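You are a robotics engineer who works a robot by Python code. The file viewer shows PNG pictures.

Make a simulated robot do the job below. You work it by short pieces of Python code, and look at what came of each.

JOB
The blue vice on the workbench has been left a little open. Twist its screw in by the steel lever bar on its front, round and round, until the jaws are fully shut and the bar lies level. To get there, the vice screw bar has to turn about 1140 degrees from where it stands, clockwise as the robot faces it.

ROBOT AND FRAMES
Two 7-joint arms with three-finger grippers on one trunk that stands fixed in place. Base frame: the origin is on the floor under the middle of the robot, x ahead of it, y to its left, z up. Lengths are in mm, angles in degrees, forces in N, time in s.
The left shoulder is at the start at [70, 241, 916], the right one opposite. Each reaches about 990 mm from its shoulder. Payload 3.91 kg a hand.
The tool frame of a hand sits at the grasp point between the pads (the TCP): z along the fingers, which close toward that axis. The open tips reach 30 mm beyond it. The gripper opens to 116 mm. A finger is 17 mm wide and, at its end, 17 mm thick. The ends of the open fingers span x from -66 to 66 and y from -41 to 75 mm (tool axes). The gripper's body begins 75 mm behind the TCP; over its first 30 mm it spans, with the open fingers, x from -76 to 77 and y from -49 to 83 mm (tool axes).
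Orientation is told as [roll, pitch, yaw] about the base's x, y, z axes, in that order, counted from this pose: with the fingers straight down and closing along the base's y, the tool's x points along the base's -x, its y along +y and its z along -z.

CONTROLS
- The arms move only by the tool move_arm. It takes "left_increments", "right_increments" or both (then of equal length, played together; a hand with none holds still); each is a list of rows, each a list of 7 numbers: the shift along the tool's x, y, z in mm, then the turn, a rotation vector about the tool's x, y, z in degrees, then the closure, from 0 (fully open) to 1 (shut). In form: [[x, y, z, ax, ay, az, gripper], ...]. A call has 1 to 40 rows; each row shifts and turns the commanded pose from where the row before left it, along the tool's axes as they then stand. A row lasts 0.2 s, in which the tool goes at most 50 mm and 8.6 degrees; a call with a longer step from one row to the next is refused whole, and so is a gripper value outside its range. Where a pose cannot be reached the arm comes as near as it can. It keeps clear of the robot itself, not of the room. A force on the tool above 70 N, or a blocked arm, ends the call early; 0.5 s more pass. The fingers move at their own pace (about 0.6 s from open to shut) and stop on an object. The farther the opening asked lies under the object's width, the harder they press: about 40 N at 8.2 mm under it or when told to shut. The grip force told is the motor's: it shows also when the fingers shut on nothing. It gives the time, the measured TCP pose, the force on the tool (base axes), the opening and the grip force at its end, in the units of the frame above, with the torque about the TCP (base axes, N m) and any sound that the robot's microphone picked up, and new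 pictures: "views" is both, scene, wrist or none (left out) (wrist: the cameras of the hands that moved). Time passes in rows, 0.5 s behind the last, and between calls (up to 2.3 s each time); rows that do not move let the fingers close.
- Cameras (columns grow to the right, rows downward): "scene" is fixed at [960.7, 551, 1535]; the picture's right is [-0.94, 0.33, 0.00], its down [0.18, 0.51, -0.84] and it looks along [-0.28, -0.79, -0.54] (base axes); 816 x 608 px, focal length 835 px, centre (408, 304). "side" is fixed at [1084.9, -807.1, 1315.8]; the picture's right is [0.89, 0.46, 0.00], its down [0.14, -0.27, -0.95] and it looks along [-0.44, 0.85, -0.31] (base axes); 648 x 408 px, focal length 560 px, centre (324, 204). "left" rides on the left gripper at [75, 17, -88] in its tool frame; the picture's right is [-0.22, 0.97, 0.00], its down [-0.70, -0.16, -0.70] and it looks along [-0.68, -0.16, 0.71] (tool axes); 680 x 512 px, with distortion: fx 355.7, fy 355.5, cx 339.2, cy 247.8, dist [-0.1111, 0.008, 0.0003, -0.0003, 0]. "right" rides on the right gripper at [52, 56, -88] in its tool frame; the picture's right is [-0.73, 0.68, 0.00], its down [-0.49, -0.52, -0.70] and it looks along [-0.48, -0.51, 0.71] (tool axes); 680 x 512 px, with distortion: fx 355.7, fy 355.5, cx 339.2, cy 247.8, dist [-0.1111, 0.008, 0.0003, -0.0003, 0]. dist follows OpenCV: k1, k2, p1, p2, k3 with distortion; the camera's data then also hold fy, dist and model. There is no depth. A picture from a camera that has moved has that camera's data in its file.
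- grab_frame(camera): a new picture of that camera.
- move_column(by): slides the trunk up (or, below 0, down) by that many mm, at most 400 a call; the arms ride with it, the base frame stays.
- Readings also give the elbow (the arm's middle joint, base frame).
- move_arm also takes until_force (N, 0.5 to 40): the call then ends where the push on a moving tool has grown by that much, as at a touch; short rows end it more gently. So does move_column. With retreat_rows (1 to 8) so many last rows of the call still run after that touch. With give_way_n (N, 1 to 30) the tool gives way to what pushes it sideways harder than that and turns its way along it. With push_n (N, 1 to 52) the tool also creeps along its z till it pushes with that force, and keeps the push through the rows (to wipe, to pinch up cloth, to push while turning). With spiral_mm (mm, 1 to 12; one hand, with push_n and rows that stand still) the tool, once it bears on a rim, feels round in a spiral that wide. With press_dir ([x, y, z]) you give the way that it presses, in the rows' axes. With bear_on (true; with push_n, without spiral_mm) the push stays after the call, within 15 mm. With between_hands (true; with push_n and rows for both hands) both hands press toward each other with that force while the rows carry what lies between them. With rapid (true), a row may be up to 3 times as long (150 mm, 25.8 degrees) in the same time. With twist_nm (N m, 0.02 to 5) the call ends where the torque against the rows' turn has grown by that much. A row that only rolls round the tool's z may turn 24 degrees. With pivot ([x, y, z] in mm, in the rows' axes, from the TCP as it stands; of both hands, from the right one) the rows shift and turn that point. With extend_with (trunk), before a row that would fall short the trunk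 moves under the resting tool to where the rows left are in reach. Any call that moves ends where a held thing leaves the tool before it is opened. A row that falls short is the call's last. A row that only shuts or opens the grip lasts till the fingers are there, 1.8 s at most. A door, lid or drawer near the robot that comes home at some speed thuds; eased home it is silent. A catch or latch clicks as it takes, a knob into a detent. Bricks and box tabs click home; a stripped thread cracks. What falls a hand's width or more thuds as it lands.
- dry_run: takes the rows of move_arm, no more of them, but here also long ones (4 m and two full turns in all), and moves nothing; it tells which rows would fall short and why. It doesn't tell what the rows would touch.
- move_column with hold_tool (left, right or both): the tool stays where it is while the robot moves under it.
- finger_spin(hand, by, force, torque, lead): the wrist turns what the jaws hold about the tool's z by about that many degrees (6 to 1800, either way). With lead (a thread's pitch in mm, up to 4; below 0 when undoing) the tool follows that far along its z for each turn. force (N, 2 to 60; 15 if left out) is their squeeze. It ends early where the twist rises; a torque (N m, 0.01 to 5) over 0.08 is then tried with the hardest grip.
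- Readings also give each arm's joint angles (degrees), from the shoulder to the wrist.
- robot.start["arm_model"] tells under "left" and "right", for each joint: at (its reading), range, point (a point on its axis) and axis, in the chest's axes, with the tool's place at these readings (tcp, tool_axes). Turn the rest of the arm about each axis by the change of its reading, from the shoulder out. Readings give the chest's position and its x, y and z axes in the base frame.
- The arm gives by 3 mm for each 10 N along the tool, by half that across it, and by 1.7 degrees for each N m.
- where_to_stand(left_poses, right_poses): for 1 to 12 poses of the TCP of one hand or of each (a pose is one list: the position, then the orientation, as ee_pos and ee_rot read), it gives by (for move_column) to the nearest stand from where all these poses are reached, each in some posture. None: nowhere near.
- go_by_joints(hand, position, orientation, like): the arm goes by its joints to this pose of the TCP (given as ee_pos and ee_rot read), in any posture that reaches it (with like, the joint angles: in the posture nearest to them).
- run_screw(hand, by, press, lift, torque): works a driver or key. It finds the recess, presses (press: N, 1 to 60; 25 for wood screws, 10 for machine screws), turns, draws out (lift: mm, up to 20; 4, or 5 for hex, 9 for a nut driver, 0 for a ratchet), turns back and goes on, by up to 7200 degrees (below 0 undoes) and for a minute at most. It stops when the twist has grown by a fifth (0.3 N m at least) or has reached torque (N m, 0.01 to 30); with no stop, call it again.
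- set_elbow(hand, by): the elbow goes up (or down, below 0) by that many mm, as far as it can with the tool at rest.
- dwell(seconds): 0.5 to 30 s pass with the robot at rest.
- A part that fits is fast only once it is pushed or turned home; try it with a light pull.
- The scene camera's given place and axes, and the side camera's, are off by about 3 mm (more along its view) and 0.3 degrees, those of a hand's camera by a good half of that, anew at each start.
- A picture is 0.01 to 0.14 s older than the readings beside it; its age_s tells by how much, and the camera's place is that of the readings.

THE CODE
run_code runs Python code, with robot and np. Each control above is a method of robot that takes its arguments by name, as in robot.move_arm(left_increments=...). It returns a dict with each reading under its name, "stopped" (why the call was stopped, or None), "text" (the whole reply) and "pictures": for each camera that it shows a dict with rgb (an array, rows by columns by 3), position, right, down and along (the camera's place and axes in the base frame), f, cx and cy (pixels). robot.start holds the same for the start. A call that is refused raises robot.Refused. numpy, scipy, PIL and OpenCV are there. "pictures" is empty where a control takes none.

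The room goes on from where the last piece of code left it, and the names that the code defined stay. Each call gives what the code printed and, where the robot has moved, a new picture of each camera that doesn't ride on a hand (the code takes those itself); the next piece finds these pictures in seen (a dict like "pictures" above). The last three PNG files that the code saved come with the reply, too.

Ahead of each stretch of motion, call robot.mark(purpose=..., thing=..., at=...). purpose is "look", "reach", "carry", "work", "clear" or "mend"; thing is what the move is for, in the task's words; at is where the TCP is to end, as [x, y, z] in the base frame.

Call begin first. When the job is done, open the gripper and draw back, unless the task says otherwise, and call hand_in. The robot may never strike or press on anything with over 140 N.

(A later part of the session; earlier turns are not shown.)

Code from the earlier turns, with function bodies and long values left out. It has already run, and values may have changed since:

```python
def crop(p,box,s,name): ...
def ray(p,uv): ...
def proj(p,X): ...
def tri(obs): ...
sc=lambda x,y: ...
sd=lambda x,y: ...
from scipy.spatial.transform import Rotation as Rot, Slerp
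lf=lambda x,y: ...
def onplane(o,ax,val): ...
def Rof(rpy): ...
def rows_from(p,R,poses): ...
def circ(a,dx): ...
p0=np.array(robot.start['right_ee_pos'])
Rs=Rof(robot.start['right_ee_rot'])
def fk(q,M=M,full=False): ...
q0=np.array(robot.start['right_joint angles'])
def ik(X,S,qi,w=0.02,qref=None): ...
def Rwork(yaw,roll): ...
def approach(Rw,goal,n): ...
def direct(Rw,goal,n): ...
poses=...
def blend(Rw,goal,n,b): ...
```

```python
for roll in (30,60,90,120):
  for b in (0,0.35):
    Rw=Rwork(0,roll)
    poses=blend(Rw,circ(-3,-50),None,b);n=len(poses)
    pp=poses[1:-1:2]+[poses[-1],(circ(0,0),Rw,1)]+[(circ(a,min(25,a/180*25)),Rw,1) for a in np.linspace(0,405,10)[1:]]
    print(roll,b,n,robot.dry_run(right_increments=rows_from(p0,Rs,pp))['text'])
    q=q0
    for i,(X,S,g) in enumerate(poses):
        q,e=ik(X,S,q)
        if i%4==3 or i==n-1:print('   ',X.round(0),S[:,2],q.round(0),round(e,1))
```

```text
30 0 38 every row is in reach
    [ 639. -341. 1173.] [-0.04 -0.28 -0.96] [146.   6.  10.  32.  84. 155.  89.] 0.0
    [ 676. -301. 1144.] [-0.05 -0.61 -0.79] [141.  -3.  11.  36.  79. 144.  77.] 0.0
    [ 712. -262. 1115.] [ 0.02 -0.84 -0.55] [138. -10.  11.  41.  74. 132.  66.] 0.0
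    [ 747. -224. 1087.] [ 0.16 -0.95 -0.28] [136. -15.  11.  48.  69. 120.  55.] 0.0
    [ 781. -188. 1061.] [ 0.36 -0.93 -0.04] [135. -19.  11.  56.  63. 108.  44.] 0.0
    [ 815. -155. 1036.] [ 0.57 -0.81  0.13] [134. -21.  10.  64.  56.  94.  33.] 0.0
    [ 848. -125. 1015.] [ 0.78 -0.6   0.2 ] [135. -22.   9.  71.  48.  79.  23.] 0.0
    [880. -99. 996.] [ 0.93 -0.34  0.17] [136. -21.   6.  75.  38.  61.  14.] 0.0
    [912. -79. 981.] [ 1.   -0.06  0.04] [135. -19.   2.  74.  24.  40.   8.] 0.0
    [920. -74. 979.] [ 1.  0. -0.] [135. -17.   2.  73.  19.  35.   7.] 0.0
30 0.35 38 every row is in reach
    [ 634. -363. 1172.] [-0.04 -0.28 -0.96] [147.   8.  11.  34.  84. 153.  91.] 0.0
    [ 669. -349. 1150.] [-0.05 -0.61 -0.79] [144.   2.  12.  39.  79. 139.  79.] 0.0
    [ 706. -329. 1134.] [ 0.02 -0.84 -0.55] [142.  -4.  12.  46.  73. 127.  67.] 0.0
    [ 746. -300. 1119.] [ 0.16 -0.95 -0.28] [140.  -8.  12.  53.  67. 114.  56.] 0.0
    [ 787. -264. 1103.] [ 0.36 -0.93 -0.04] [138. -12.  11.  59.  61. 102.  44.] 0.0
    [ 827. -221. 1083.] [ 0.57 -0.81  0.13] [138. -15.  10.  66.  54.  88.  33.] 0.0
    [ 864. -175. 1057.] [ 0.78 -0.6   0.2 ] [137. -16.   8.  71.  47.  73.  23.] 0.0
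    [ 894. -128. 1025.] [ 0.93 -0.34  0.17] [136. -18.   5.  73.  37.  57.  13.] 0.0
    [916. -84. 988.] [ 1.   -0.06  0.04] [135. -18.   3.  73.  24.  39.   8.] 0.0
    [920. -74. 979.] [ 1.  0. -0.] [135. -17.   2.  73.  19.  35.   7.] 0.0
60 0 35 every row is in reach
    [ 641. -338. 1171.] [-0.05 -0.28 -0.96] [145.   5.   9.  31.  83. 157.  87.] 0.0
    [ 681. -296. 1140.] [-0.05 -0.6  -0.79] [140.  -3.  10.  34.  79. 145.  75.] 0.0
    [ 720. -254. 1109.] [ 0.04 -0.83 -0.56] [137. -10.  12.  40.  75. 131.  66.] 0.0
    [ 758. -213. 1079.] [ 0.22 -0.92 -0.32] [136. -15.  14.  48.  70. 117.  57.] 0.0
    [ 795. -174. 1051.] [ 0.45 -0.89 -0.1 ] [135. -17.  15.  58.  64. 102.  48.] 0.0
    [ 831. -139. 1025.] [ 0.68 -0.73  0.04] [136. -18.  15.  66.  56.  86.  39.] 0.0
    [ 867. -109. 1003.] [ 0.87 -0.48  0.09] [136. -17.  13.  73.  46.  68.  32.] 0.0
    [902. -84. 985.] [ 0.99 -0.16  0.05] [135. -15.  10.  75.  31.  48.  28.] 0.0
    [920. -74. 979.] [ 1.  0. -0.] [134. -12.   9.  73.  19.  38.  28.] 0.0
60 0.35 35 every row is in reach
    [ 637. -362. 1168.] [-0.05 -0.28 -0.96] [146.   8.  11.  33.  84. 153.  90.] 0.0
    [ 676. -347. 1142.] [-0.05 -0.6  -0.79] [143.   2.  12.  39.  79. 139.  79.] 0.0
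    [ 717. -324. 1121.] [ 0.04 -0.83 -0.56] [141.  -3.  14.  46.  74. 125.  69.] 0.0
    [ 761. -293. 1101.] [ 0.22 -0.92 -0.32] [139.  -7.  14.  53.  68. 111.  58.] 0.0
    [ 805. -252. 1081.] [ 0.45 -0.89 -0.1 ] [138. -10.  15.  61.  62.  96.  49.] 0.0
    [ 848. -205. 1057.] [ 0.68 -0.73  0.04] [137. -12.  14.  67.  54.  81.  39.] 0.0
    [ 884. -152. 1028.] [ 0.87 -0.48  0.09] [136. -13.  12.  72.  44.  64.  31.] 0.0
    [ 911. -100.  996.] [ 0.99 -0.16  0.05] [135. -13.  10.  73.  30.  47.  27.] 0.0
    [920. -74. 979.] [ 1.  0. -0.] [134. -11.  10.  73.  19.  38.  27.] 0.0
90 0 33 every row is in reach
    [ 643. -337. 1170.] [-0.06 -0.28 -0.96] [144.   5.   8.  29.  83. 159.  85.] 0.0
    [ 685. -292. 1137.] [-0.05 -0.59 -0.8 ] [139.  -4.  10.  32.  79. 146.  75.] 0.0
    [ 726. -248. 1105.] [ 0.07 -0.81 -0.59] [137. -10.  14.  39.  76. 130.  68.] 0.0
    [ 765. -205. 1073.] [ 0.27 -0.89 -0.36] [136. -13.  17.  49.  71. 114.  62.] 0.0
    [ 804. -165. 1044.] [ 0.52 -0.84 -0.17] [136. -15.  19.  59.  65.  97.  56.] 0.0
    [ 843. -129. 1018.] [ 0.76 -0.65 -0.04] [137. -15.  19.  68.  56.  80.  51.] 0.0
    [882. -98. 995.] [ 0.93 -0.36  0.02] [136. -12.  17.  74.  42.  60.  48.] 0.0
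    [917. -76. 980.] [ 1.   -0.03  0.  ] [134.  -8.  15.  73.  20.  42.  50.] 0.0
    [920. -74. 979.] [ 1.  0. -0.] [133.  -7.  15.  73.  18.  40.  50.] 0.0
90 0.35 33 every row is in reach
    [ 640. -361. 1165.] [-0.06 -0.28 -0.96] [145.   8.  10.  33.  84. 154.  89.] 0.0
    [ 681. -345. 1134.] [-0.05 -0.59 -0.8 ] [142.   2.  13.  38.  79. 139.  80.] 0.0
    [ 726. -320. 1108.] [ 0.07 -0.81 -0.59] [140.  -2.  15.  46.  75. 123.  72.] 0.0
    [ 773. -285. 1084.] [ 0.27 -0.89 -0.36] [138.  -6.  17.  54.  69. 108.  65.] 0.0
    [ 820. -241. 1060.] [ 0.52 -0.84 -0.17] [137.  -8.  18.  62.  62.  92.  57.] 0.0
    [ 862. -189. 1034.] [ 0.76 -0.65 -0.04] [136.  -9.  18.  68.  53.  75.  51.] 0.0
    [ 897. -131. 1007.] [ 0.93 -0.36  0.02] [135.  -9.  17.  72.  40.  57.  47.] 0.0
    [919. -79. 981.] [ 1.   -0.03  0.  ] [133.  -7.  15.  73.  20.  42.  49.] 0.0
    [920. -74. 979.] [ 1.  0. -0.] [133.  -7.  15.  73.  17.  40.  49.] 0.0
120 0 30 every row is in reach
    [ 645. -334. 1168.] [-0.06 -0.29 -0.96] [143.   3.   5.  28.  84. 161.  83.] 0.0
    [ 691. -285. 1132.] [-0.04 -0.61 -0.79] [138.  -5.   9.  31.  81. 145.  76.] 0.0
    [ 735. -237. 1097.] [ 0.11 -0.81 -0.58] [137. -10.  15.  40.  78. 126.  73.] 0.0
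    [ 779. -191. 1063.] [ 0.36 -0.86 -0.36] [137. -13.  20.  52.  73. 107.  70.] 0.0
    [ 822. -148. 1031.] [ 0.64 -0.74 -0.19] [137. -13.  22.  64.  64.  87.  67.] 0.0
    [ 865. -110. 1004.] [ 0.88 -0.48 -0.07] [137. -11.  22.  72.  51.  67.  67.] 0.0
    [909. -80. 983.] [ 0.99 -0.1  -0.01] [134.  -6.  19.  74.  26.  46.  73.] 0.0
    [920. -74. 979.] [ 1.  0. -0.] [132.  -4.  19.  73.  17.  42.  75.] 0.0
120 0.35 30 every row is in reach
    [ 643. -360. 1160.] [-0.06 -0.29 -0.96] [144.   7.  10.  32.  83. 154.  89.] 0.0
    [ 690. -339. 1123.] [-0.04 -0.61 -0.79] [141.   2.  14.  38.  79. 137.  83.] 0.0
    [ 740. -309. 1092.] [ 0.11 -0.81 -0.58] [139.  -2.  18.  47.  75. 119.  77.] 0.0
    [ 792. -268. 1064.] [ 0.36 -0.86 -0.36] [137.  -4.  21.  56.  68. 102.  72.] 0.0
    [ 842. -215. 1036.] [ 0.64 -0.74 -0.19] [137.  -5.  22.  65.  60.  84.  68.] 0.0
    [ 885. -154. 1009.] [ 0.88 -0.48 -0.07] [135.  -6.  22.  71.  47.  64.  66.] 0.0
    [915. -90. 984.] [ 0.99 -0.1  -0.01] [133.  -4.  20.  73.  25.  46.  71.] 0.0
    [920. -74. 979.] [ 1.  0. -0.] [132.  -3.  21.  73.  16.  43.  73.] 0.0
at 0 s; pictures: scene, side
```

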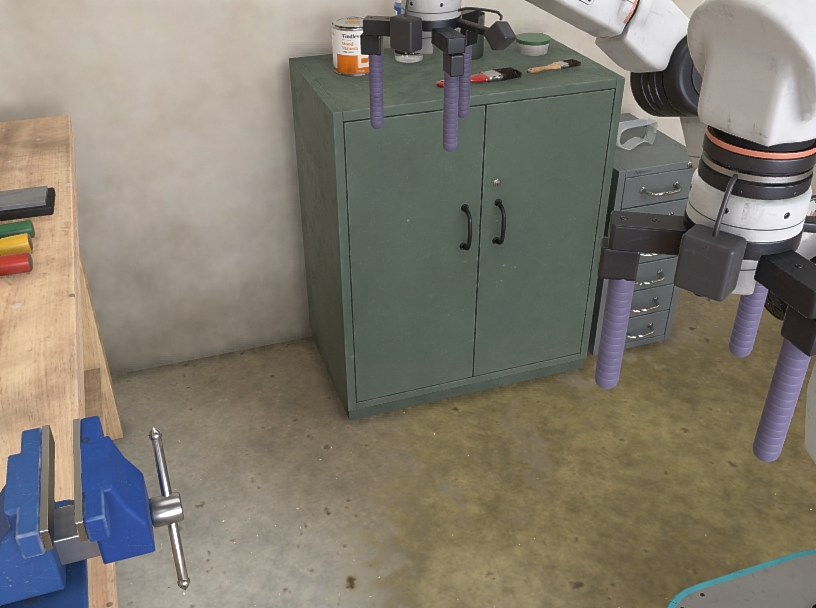

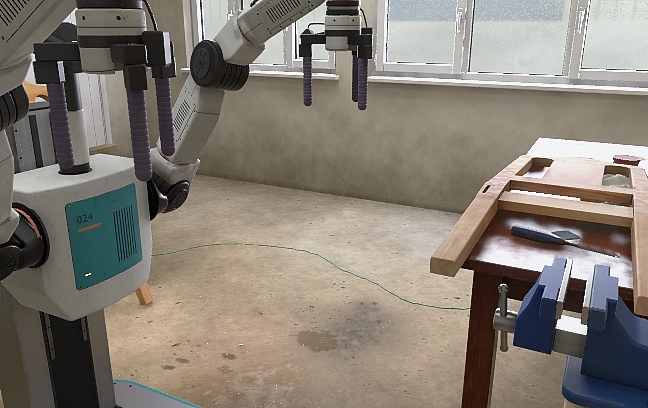

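```python
Rw=Rwork(0,150);goal=circ(-3,-48)
poses=blend(Rw,goal,None,0.35);print(len(poses))
pp=poses+[(circ(0,0),Rw,1)]+[(circ(a,min(25,a/180*25)),Rw,1) for a in np.linspace(0,405,10)[1:]]
t=robot.dry_run(right_increments=rows_from(p0,Rs,pp))['text'];print(t)
if t=='every row is in reach':
    robot.mark(purpose='reach',thing='steel lever bar of the vice',at=[float(v) for v in circ(0,0)])
    r=robot.move_arm(right_increments=rows_from(p0,Rs,poses),views='both');print(r['text']);cmd=goal.copy()
    Q={c:robot.grab_frame(camera=c)['pictures'][c] for c in ('scene','side','right','left')}
    crop(Q['right'],(0,0,680,512),2,'a.png');crop(Q['scene'],(80,380,300,608),5,'b.png');crop(Q['side'],(420,240,598,408),6,'c.png')
```

```text
27
every row is in reach
time_s: 6.4
left_ee_pos: [611.2, 184.7, 1195.0]
left_ee_rot: [0.1, 0.0, 0.0]
left_contact_force: [0.1, 0.4, -0.5]
left_wrist_torque: [0.01, 0.03, -0.03]
left_width: 116.1
left_gripper_force: 0.0
left_joint angles: [152.0, 1.8, 18.8, 38.0, 54.0, -154.2, 76.4]
left_elbow: [273.0, 243.7, 1229.8]
right_ee_pos: [922.2, -73.3, 977.8]
right_ee_rot: [90.0, 59.9, -90.1]
right_contact_force: [-0.3, 0.0, -0.6]
right_wrist_torque: [0.05, -0.01, -0.03]
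right_width: 8.4
right_gripper_force: 40.4
right_joint angles: [131.4, -0.4, 24.5, 73.6, 15.2, 44.5, 98.2]
right_elbow: [369.4, -224.8, 1139.0]
right joints allow a turn about the tool's z of: [170.0, -50.0]
trunk travel left (down, up): [-453.0, 387.0]
chest position: [3.5, -0.4, 913.7]
chest axes: [[1.0, 0.0, -0.0046], [0.0, 1.0, -0.0003], [0.0046, 0.0003, 1.0]]
at 9 s; pictures: scene, side, a.png, b.png, c.png
```

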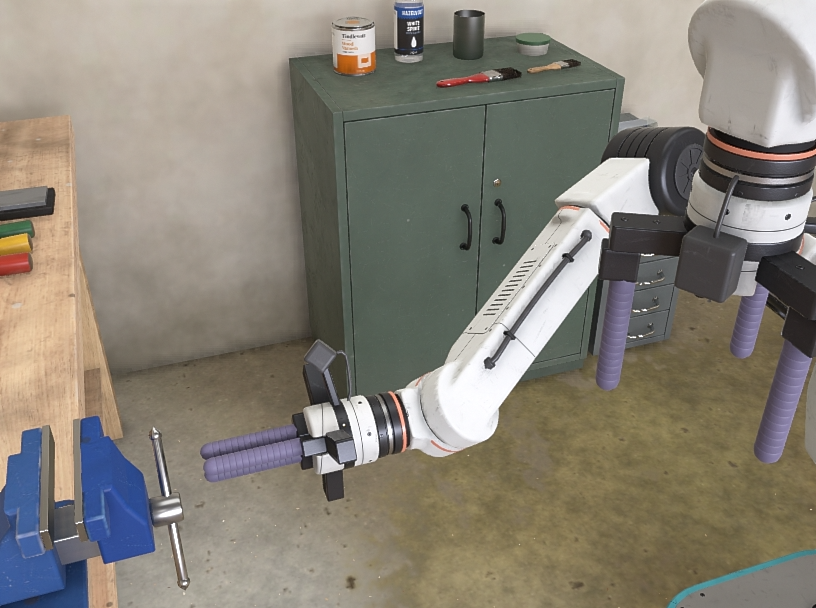

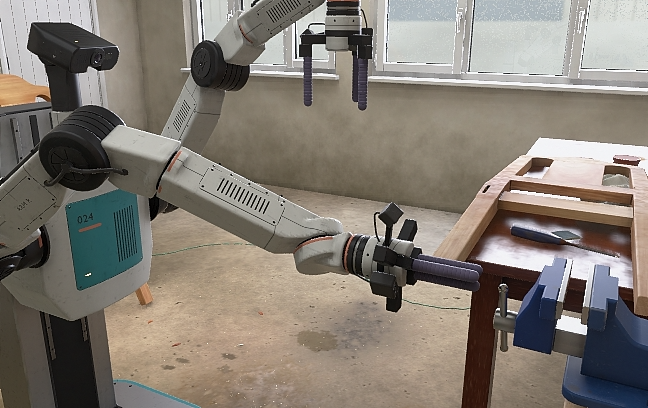

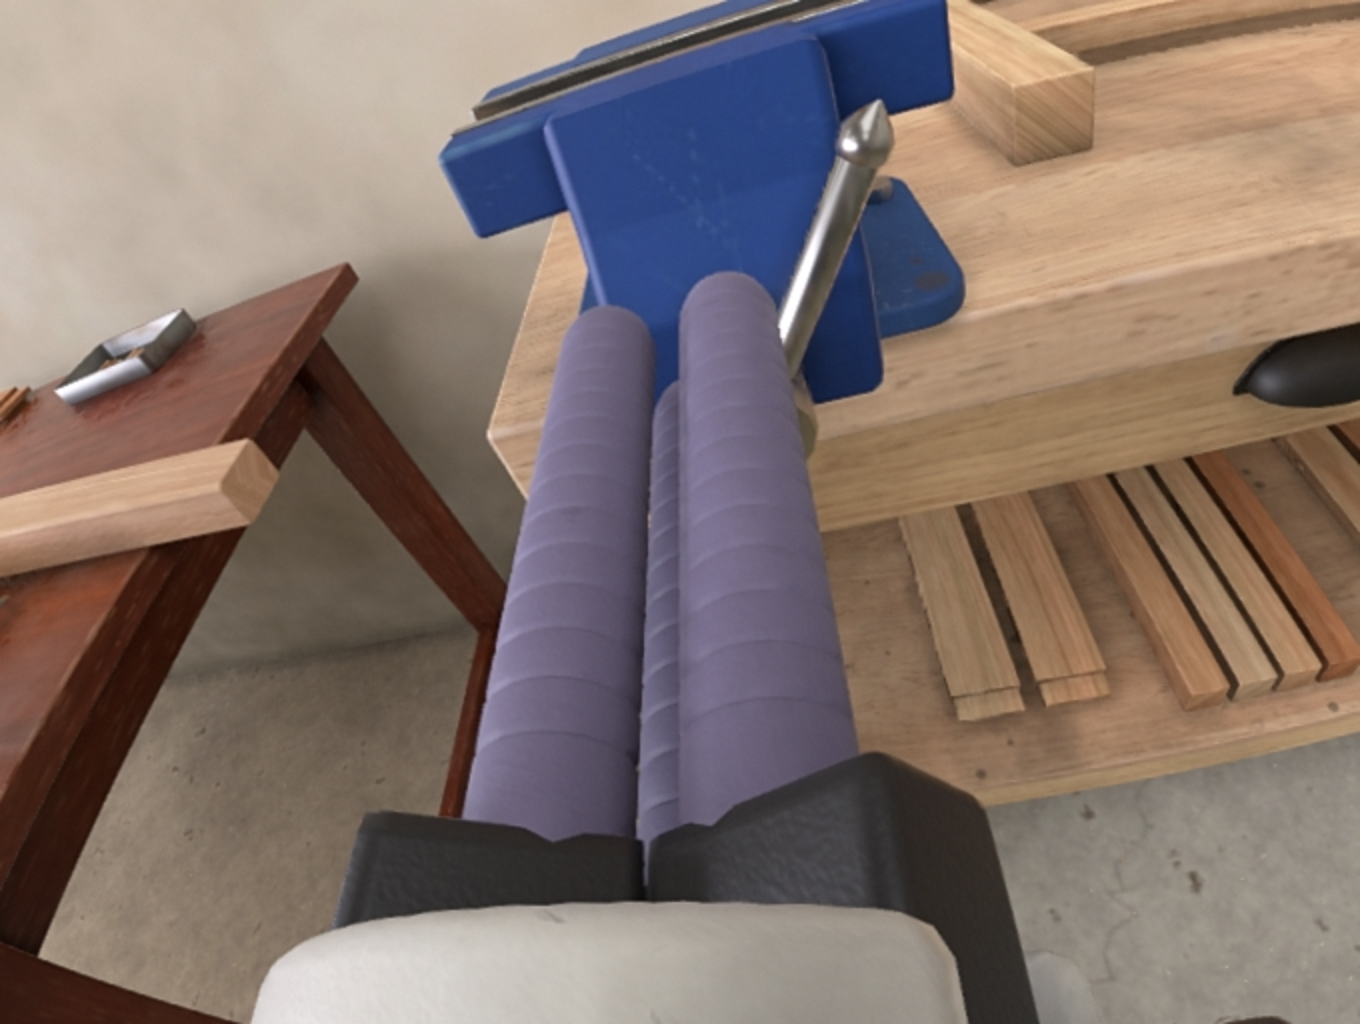

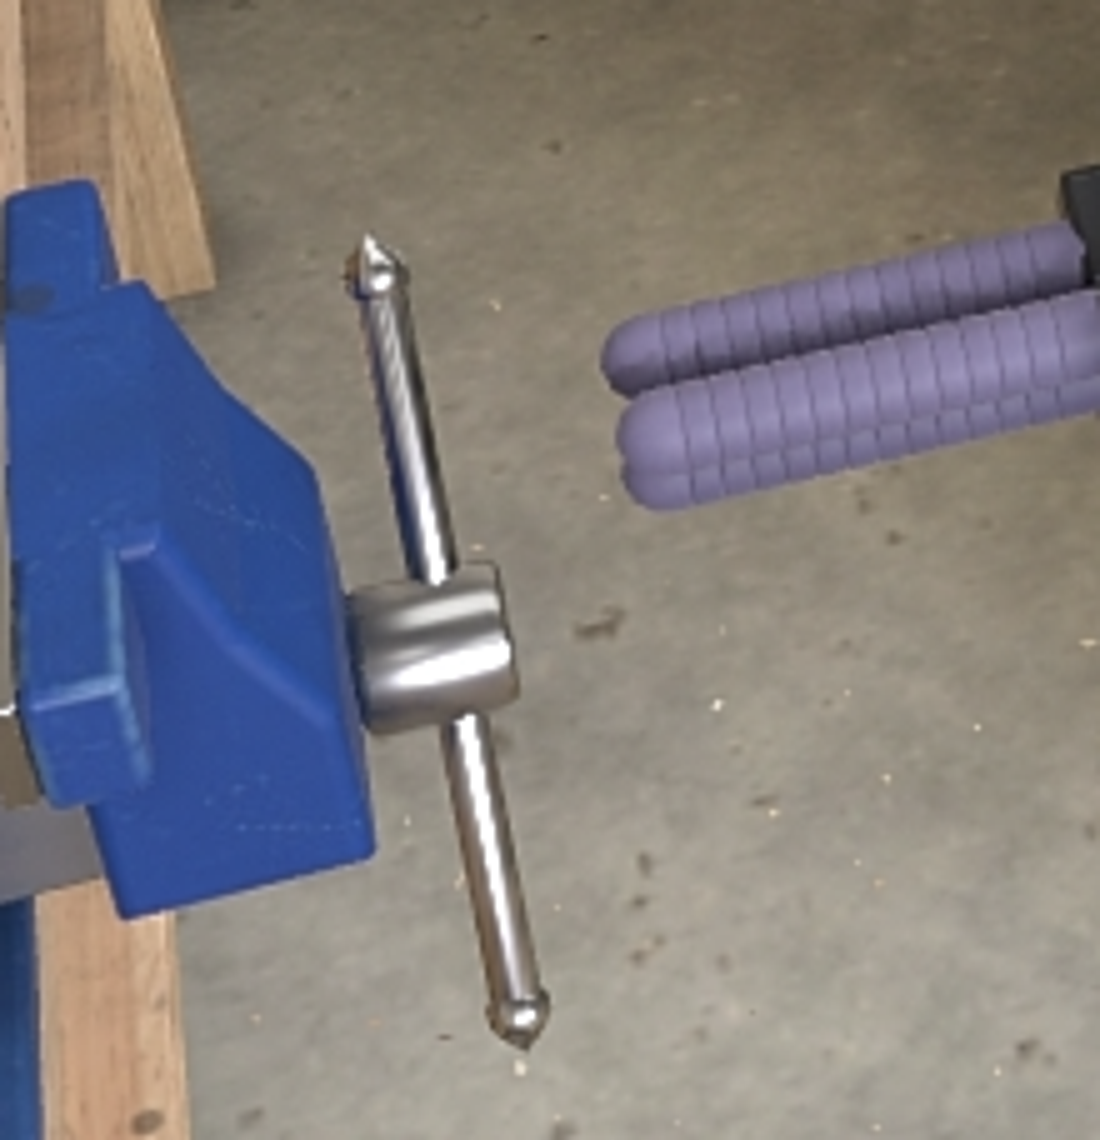

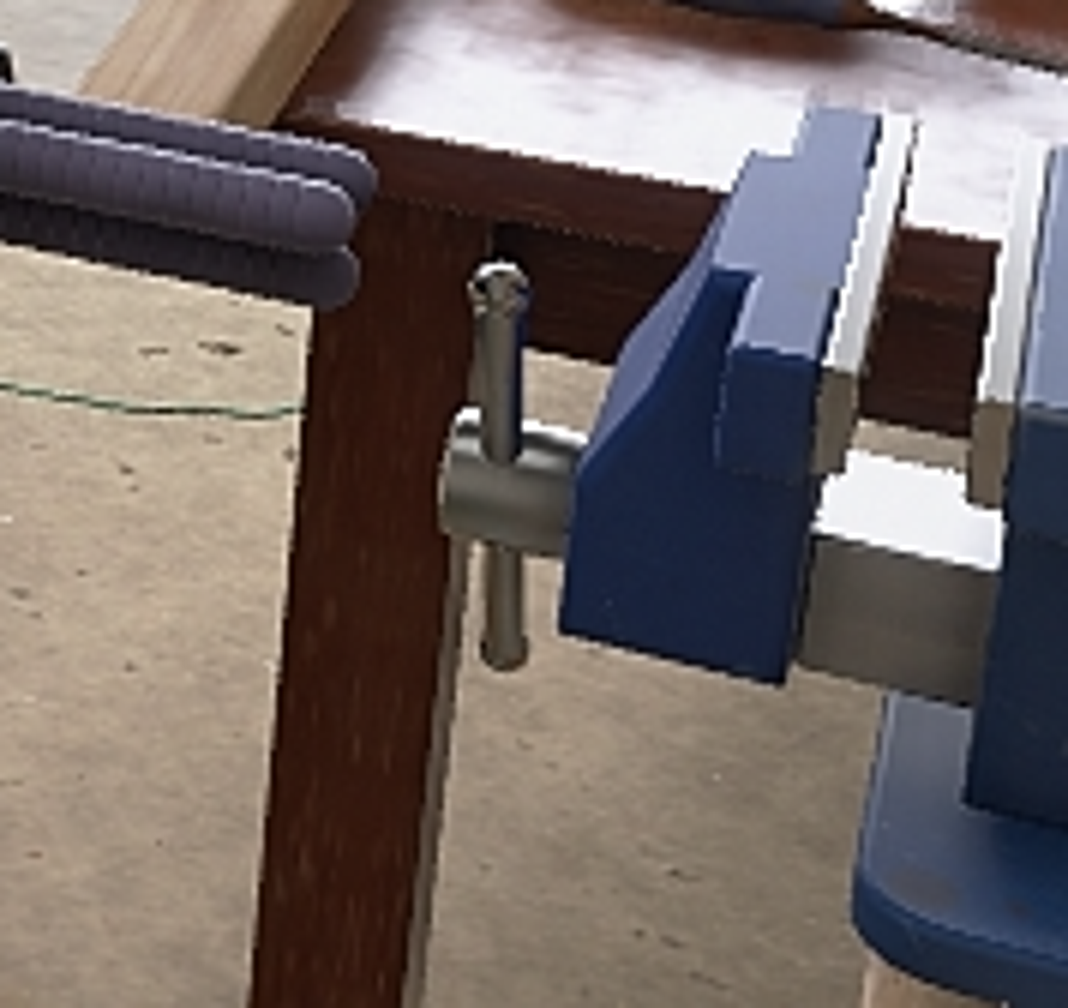

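```python
s2=lambda x,y:(Q['scene'],(80+x/5-.5,380+y/5-.5))
d2=lambda x,y:(Q['side'],(420+x/6-.5,240+y/6-.5))
rt=lambda x,y:(Q['right'],(x/2-.5,y/2-.5))
T=[tri(o) for o in ([s2(643,357),d2(322,214)],[s2(659,432),d2(344,178)],[s2(664,468),d2(327,275)])]
for t in T:print(t)
print(np.mean([t[0] for t in T],0),'expected',np.array(r['right_ee_pos'])+[21.5,0,0])
for t in T:print((proj(Q['right'],t[0])+.5)*2)
print(tri([sc(776,174),sd(200,291),rt(865,140)]),(proj(Q['right'],[989.17,-115.5,989.18])+.5)*2)
print(tri([sd(260,632),rt(882,390)]))
```

```text
(array([943.17, -79.33, 982.74]), [array([-0.8,  0.4]), array([-0.6, -0.2])])
(array([943.26, -57.34, 982.96]), [array([-0.8,  0.4]), array([-0.5, -0.2])])
(array([943.36, -69.15, 962.83]), [array([-1.1,  0.5]), array([-0.7, -0.2])])
[943.26 -68.61 976.18] expected [943.7 -73.3 977.8]
[711.03 347.52]
[597.25 376.19]
[688.64 440.35]
(array([ 989.79, -116.67,  990.77]), [array([-2.1, -3.1]), array([-0.2, -0.7]), array([-2.6,  9.4])]) [856.14 168.28]
(array([1010.33, -116.44,  911.27]), [array([-0.1,  0.1]), array([-0.2, -0.3])])
at 9 s; pictures: none, as the robot has not moved
```

```python
C=np.array([989.7,-80.2,925.1]);RAD=55.
def hel(a):
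    return np.array([C[0]-30+13+7*max(0,a-6)/360,C[1]-RAD*np.sin(np.radians(a)),C[2]+RAD*np.cos(np.radians(a))])
def go(pts,g=1,**k):
    global cmd
    gs=g if hasattr(g,'__len__') else [g]*len(pts)
    r=robot.move_arm(right_increments=rows_from(cmd,Rw,[(p,Rw,gg) for p,gg in zip(pts,gs)]),**k)
    cmd=np.array(pts[-1]);print('cmd',cmd,'stopped',r['stopped'])
    print('\n'.join(l for l in r['text'].split('\n') if not l.startswith(('left','chest axes','trunk'))));return r
def look():
    global Q
    Q={c:robot.grab_frame(camera=c)['pictures'][c] for c in ('scene','side','right','left')}
    crop(Q['right'],(0,0,680,512),1,'a.png');crop(Q['scene'],(0,400,220,608),5,'b.png');crop(Q['side'],(470,240,648,408),6,'c.png')
robot.mark(purpose='reach',thing='steel lever bar of the vice',at=[float(v) for v in hel(0)])
r=go([cmd+(hel(0)-cmd)*s for s in (.2,.5,.8,1)])
if not r['stopped'] and np.linalg.norm(r['right_contact_force'])<4:
    robot.mark(purpose='work',thing='steel lever bar of the vice',at=[float(v) for v in hel(120)])
    r=go([hel(a) for a in (4,8,13,20,30,40,50,60,70,80,90,100,110,117,120)])
look()
```

```text
cmd [972.7 -80.2 980.1] stopped None
time_s: 10.8
right_ee_pos: [972.4, -76.8, 980.9]
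right_ee_rot: [90.0, 59.9, -90.0]
right_contact_force: [0.8, 0.4, 0.3]
right_wrist_torque: [0.0, -0.02, 0.01]
right_width: 8.4
right_gripper_force: 40.0
right_joint angles: [124.0, -2.4, 23.6, 58.5, 20.2, 36.1, 96.1]
right_elbow: [393.9, -216.6, 1097.8]
right joints allow a turn about the tool's z of: [170.0, -70.0]
chest position: [4.1, 0.7, 916.9]
cmd [ 974.92 -127.83  897.6 ] stopped None
time_s: 15.3
right_ee_pos: [974.3, -127.7, 896.9]
right_ee_rot: [90.0, 59.9, -90.1]
right_contact_force: [-0.6, -0.8, 0.4]
right_wrist_torque: [-0.03, -0.01, 0.02]
right_width: 8.0
right_gripper_force: 40.2
right_joint angles: [117.9, 3.8, 24.9, 62.3, 3.0, 42.4, 103.8]
right_elbow: [411.5, -254.8, 1061.6]
right joints allow a turn about the tool's z of: [160.0, -90.0]
chest position: [4.3, 0.2, 916.9]
at 17 s; pictures: scene, side, a.png, b.png, c.png
```

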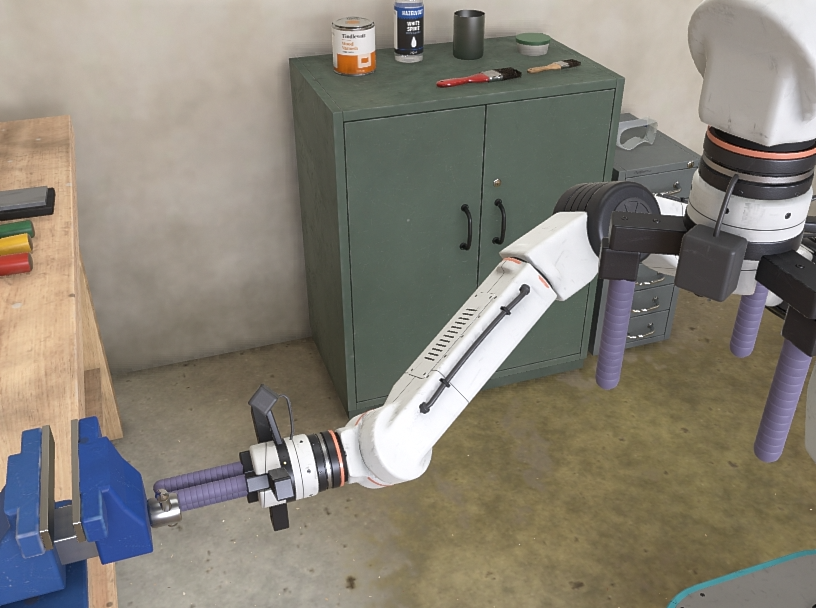

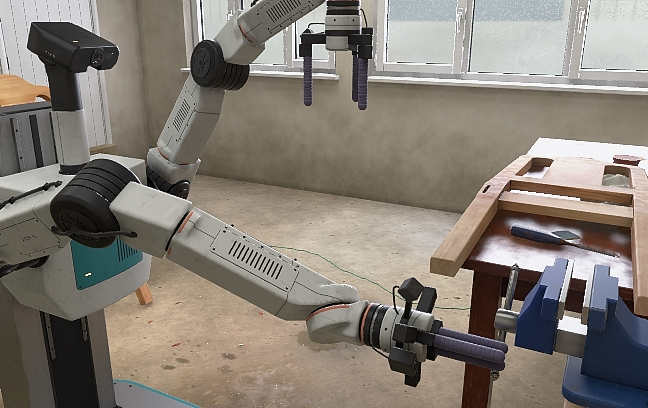

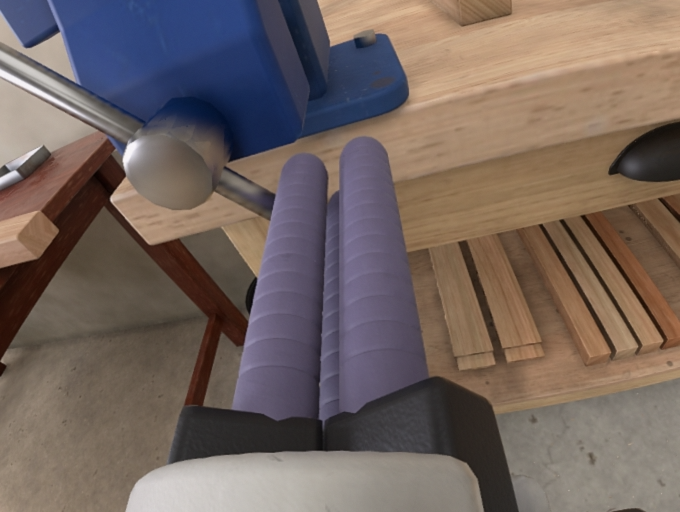

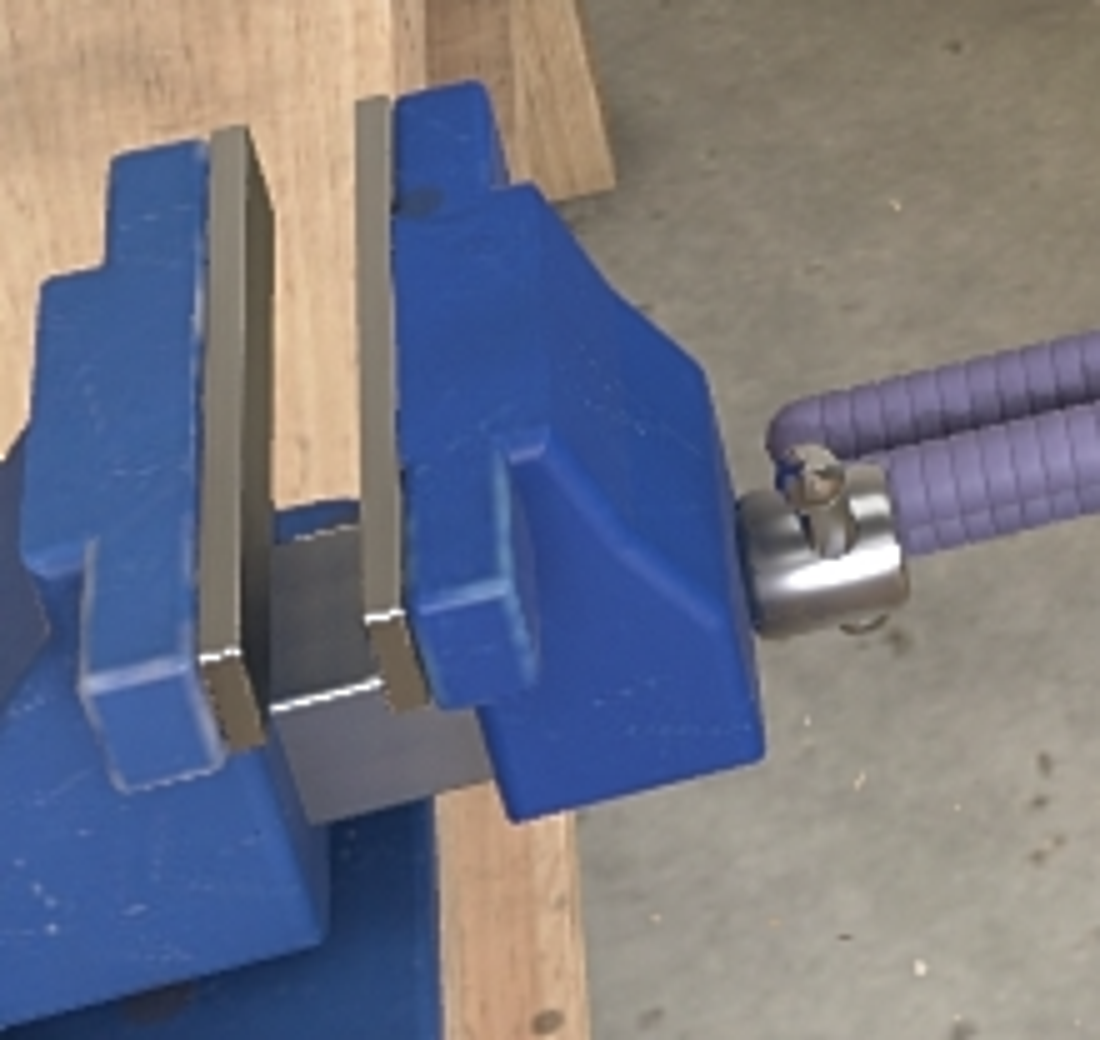

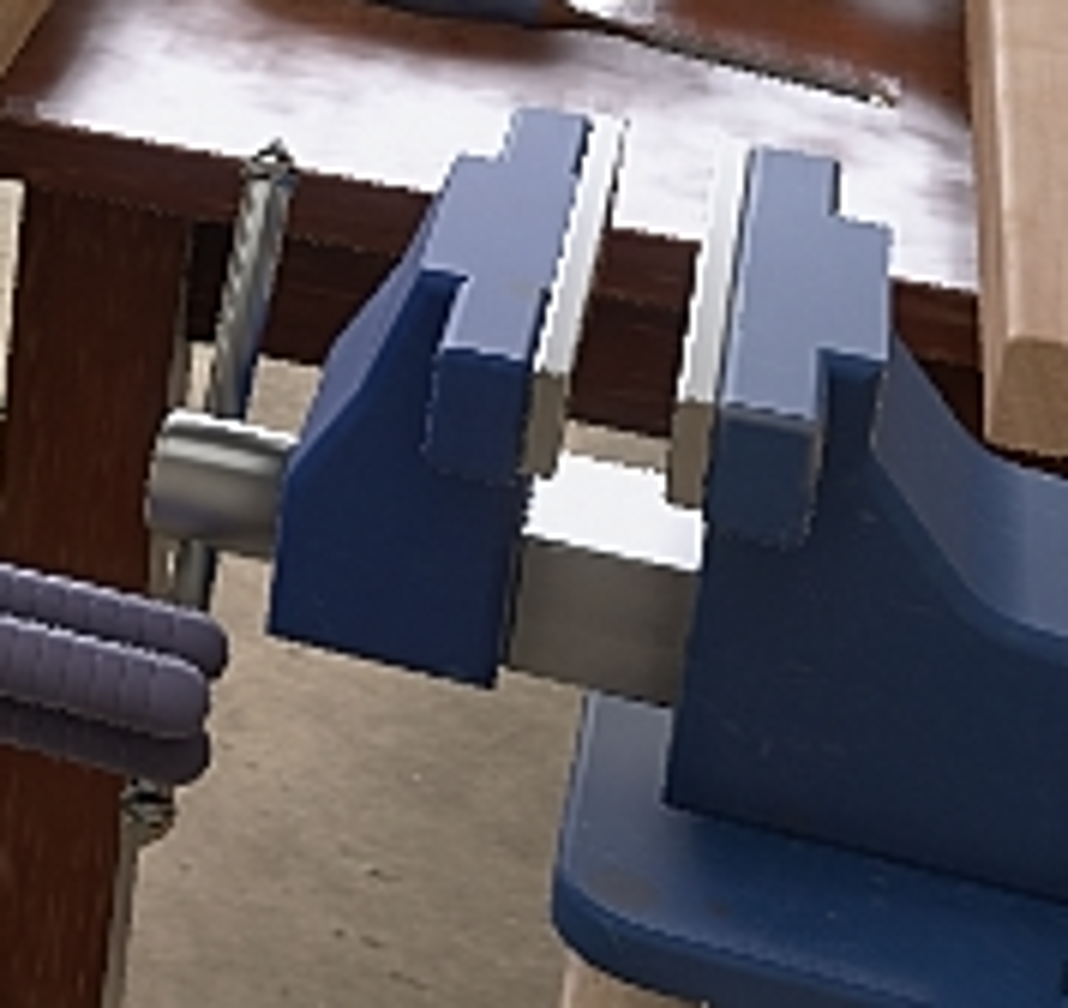

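```python
def ramp(a0,a1,step):
    n=int(np.ceil((a1-a0)/step))+2
    v=np.minimum(1,np.minimum(np.arange(1,n+1),np.arange(n,0,-1))/3.)
    return a0+(a1-a0)*np.cumsum(v)/v.sum()
pts=[hel(a) for a in ramp(120,600,16)]
t=robot.dry_run(right_increments=rows_from(cmd,Rw,[(p,Rw,1) for p in pts]))['text'];print(t)
if t=='every row is in reach':
    robot.mark(purpose='work',thing='steel lever bar of the vice',at=[float(v) for v in pts[-1]])
    r=go(pts);look()
```

```text
every row is in reach
cmd [984.25 -32.57 897.6 ] stopped None
time_s: 26.4
right_ee_pos: [983.4, -29.3, 896.3]
right_ee_rot: [89.8, 60.1, -90.3]
right_contact_force: [0.7, -1.4, -0.9]
right_wrist_torque: [0.0, 0.06, -0.02]
right_width: 8.0
right_gripper_force: 40.3
right_joint angles: [112.3, -5.5, 28.8, 50.3, 15.5, 41.9, 91.9]
right_elbow: [420.5, -190.9, 1028.4]
right joints allow a turn about the tool's z of: [160.0, -90.0]
chest position: [4.6, 0.2, 916.2]
at 29 s; pictures: scene, side, a.png, b.png, c.png
```

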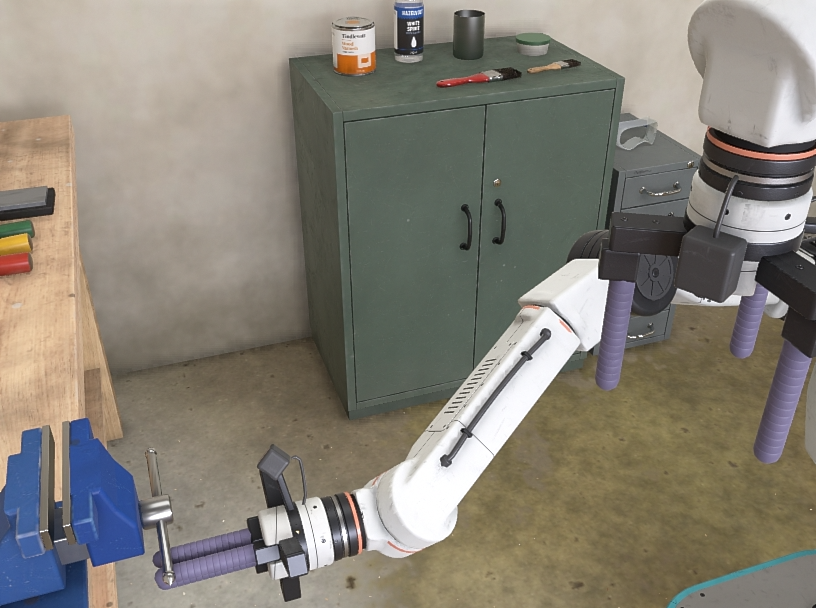

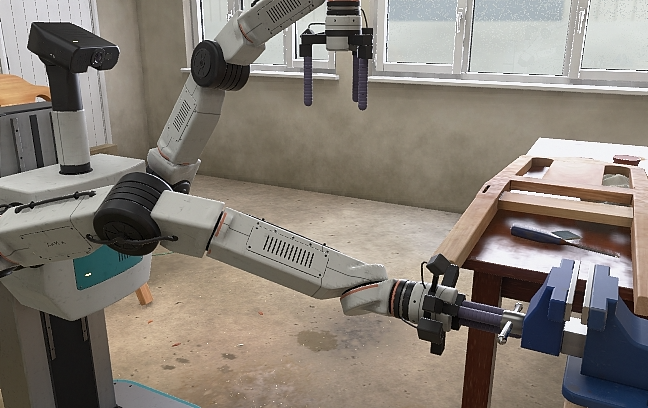

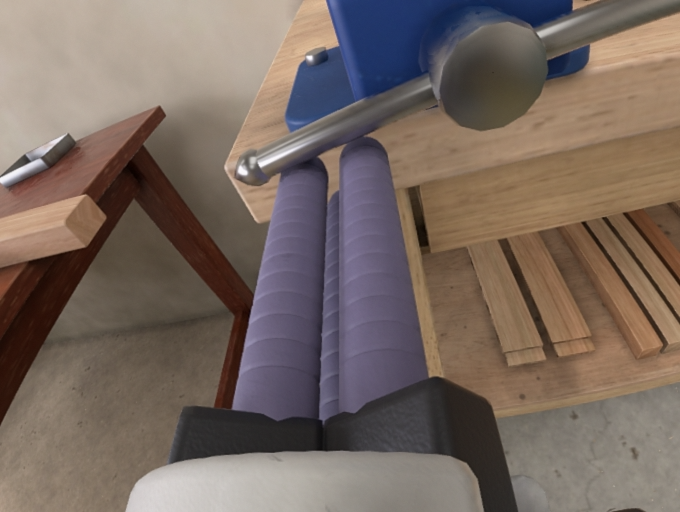

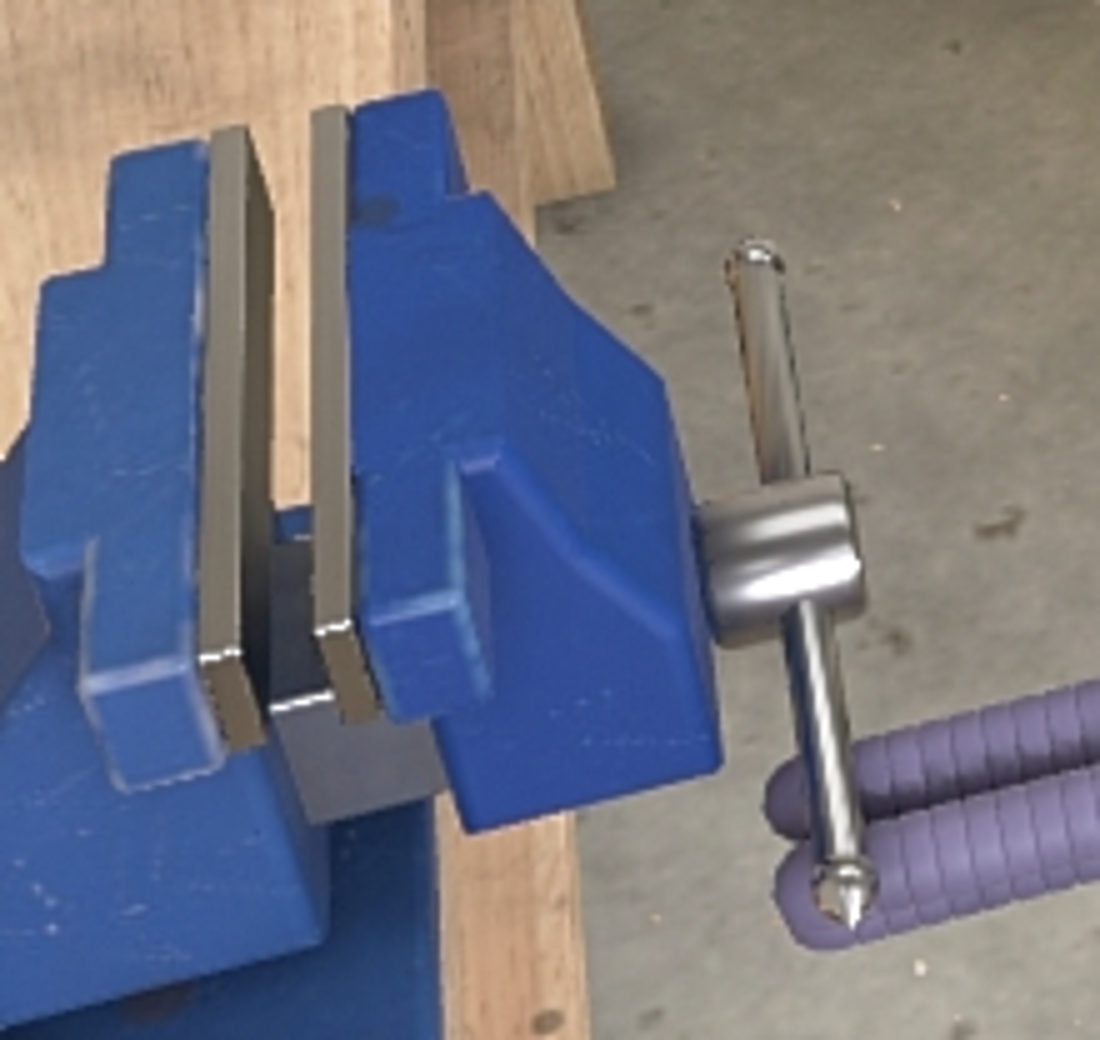

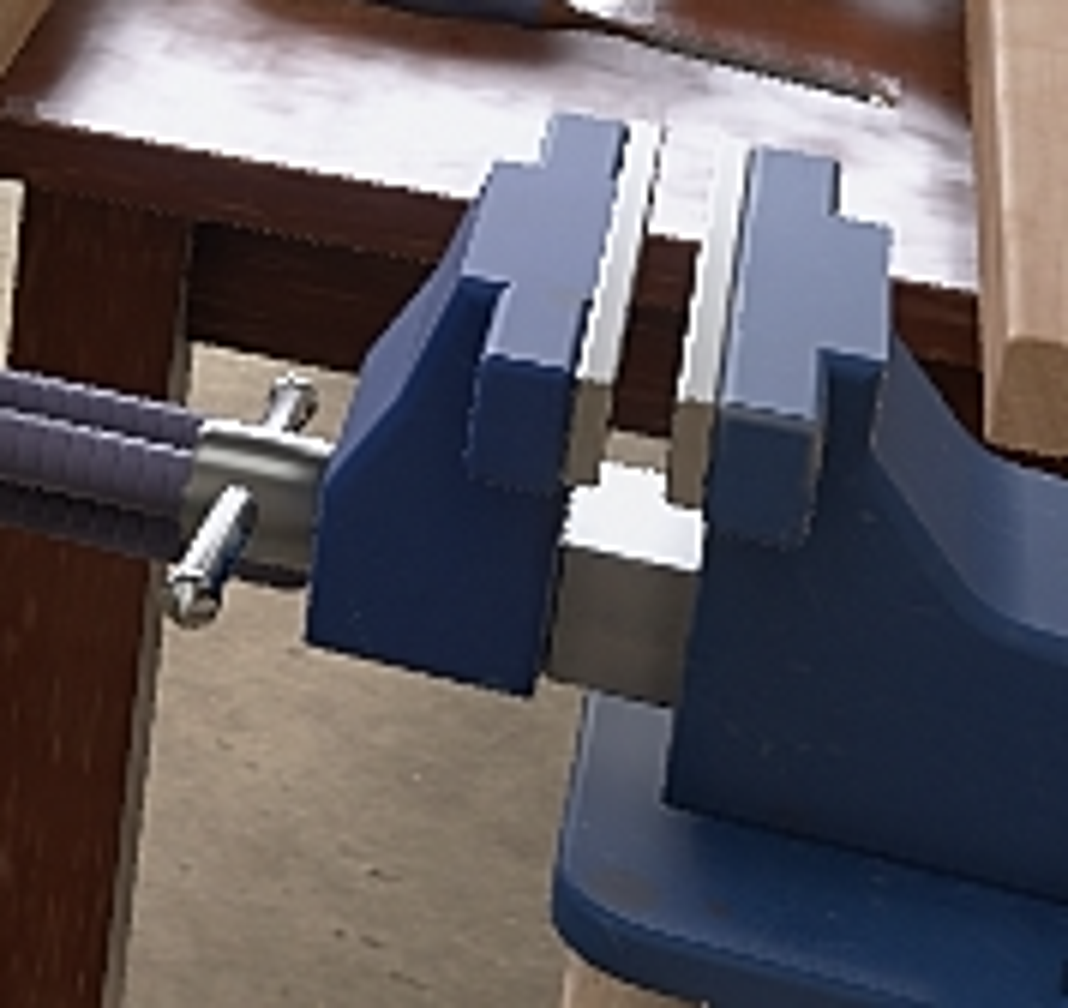

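```python
sq=lambda x,y:(Q['scene'],(x/5-.5,400+y/5-.5))
dq=lambda x,y:(Q['side'],(470+x/6-.5,240+y/6-.5))
A=tri([sq(755,266),dq(193,598)]);B=tri([sq(846,888),dq(293,398)]);print(A,B,(A[0]+B[0])/2,np.degrees(np.arctan2(A[0][2]-B[0][2],B[0][1]-A[0][1])))
print(tri([sq(311,108),dq(615,385)]),tri([sq(315,625),dq(664,127)]))
```

```text
(array([ 998.94, -150.46,  935.55]), [array([-1.1,  0.4]), array([-0.9, -0.2])]) (array([998.73,  -2.35, 911.99]), [array([-0.8,  0.3]), array([-0.5, -0.1])]) [998.83 -76.4  923.77] 9.039363163999901
(array([1072.48, -147.57, 1001.94]), [array([-1.5,  0.2]), array([-1.2, -0.1])]) (array([1072.19,   -7.31, 1002.24]), [array([-1.7,  0.3]), array([-1., -0.])])
at 29 s; pictures: none, as the robot has not moved
```

```python
def hel(a):
    return np.array([984.25+(a-600)/540*(992.5-984.25),C[1]-RAD*np.sin(np.radians(a)),C[2]+RAD*np.cos(np.radians(a))])
pts=[hel(a) for a in ramp(600,1122,16)]
t=robot.dry_run(right_increments=rows_from(cmd,Rw,[(p,Rw,1) for p in pts]))['text'];print(t)
if t=='every row is in reach':
    robot.mark(purpose='work',thing='steel lever bar of the vice',at=[float(v) for v in pts[-1]])
    r=go(pts);look()
```

```text
every row is in reach
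cmd [ 992.23 -117.    965.97] stopped None
time_s: 38.3
right_ee_pos: [989.3, -115.7, 968.0]
right_ee_rot: [90.4, 60.0, -89.8]
right_contact_force: [-0.3, 1.4, 1.7]
right_wrist_torque: [0.06, -0.05, 0.06]
right_width: 8.0
right_gripper_force: 39.8
right_joint angles: [118.1, 5.7, 34.1, 55.2, 12.4, 35.8, 89.1]
right_elbow: [408.8, -259.1, 1067.3]
right joints allow a turn about the tool's z of: [170.0, -110.0]
chest position: [4.1, 0.0, 915.9]
at 40 s; pictures: scene, side, a.png, b.png, c.png
```

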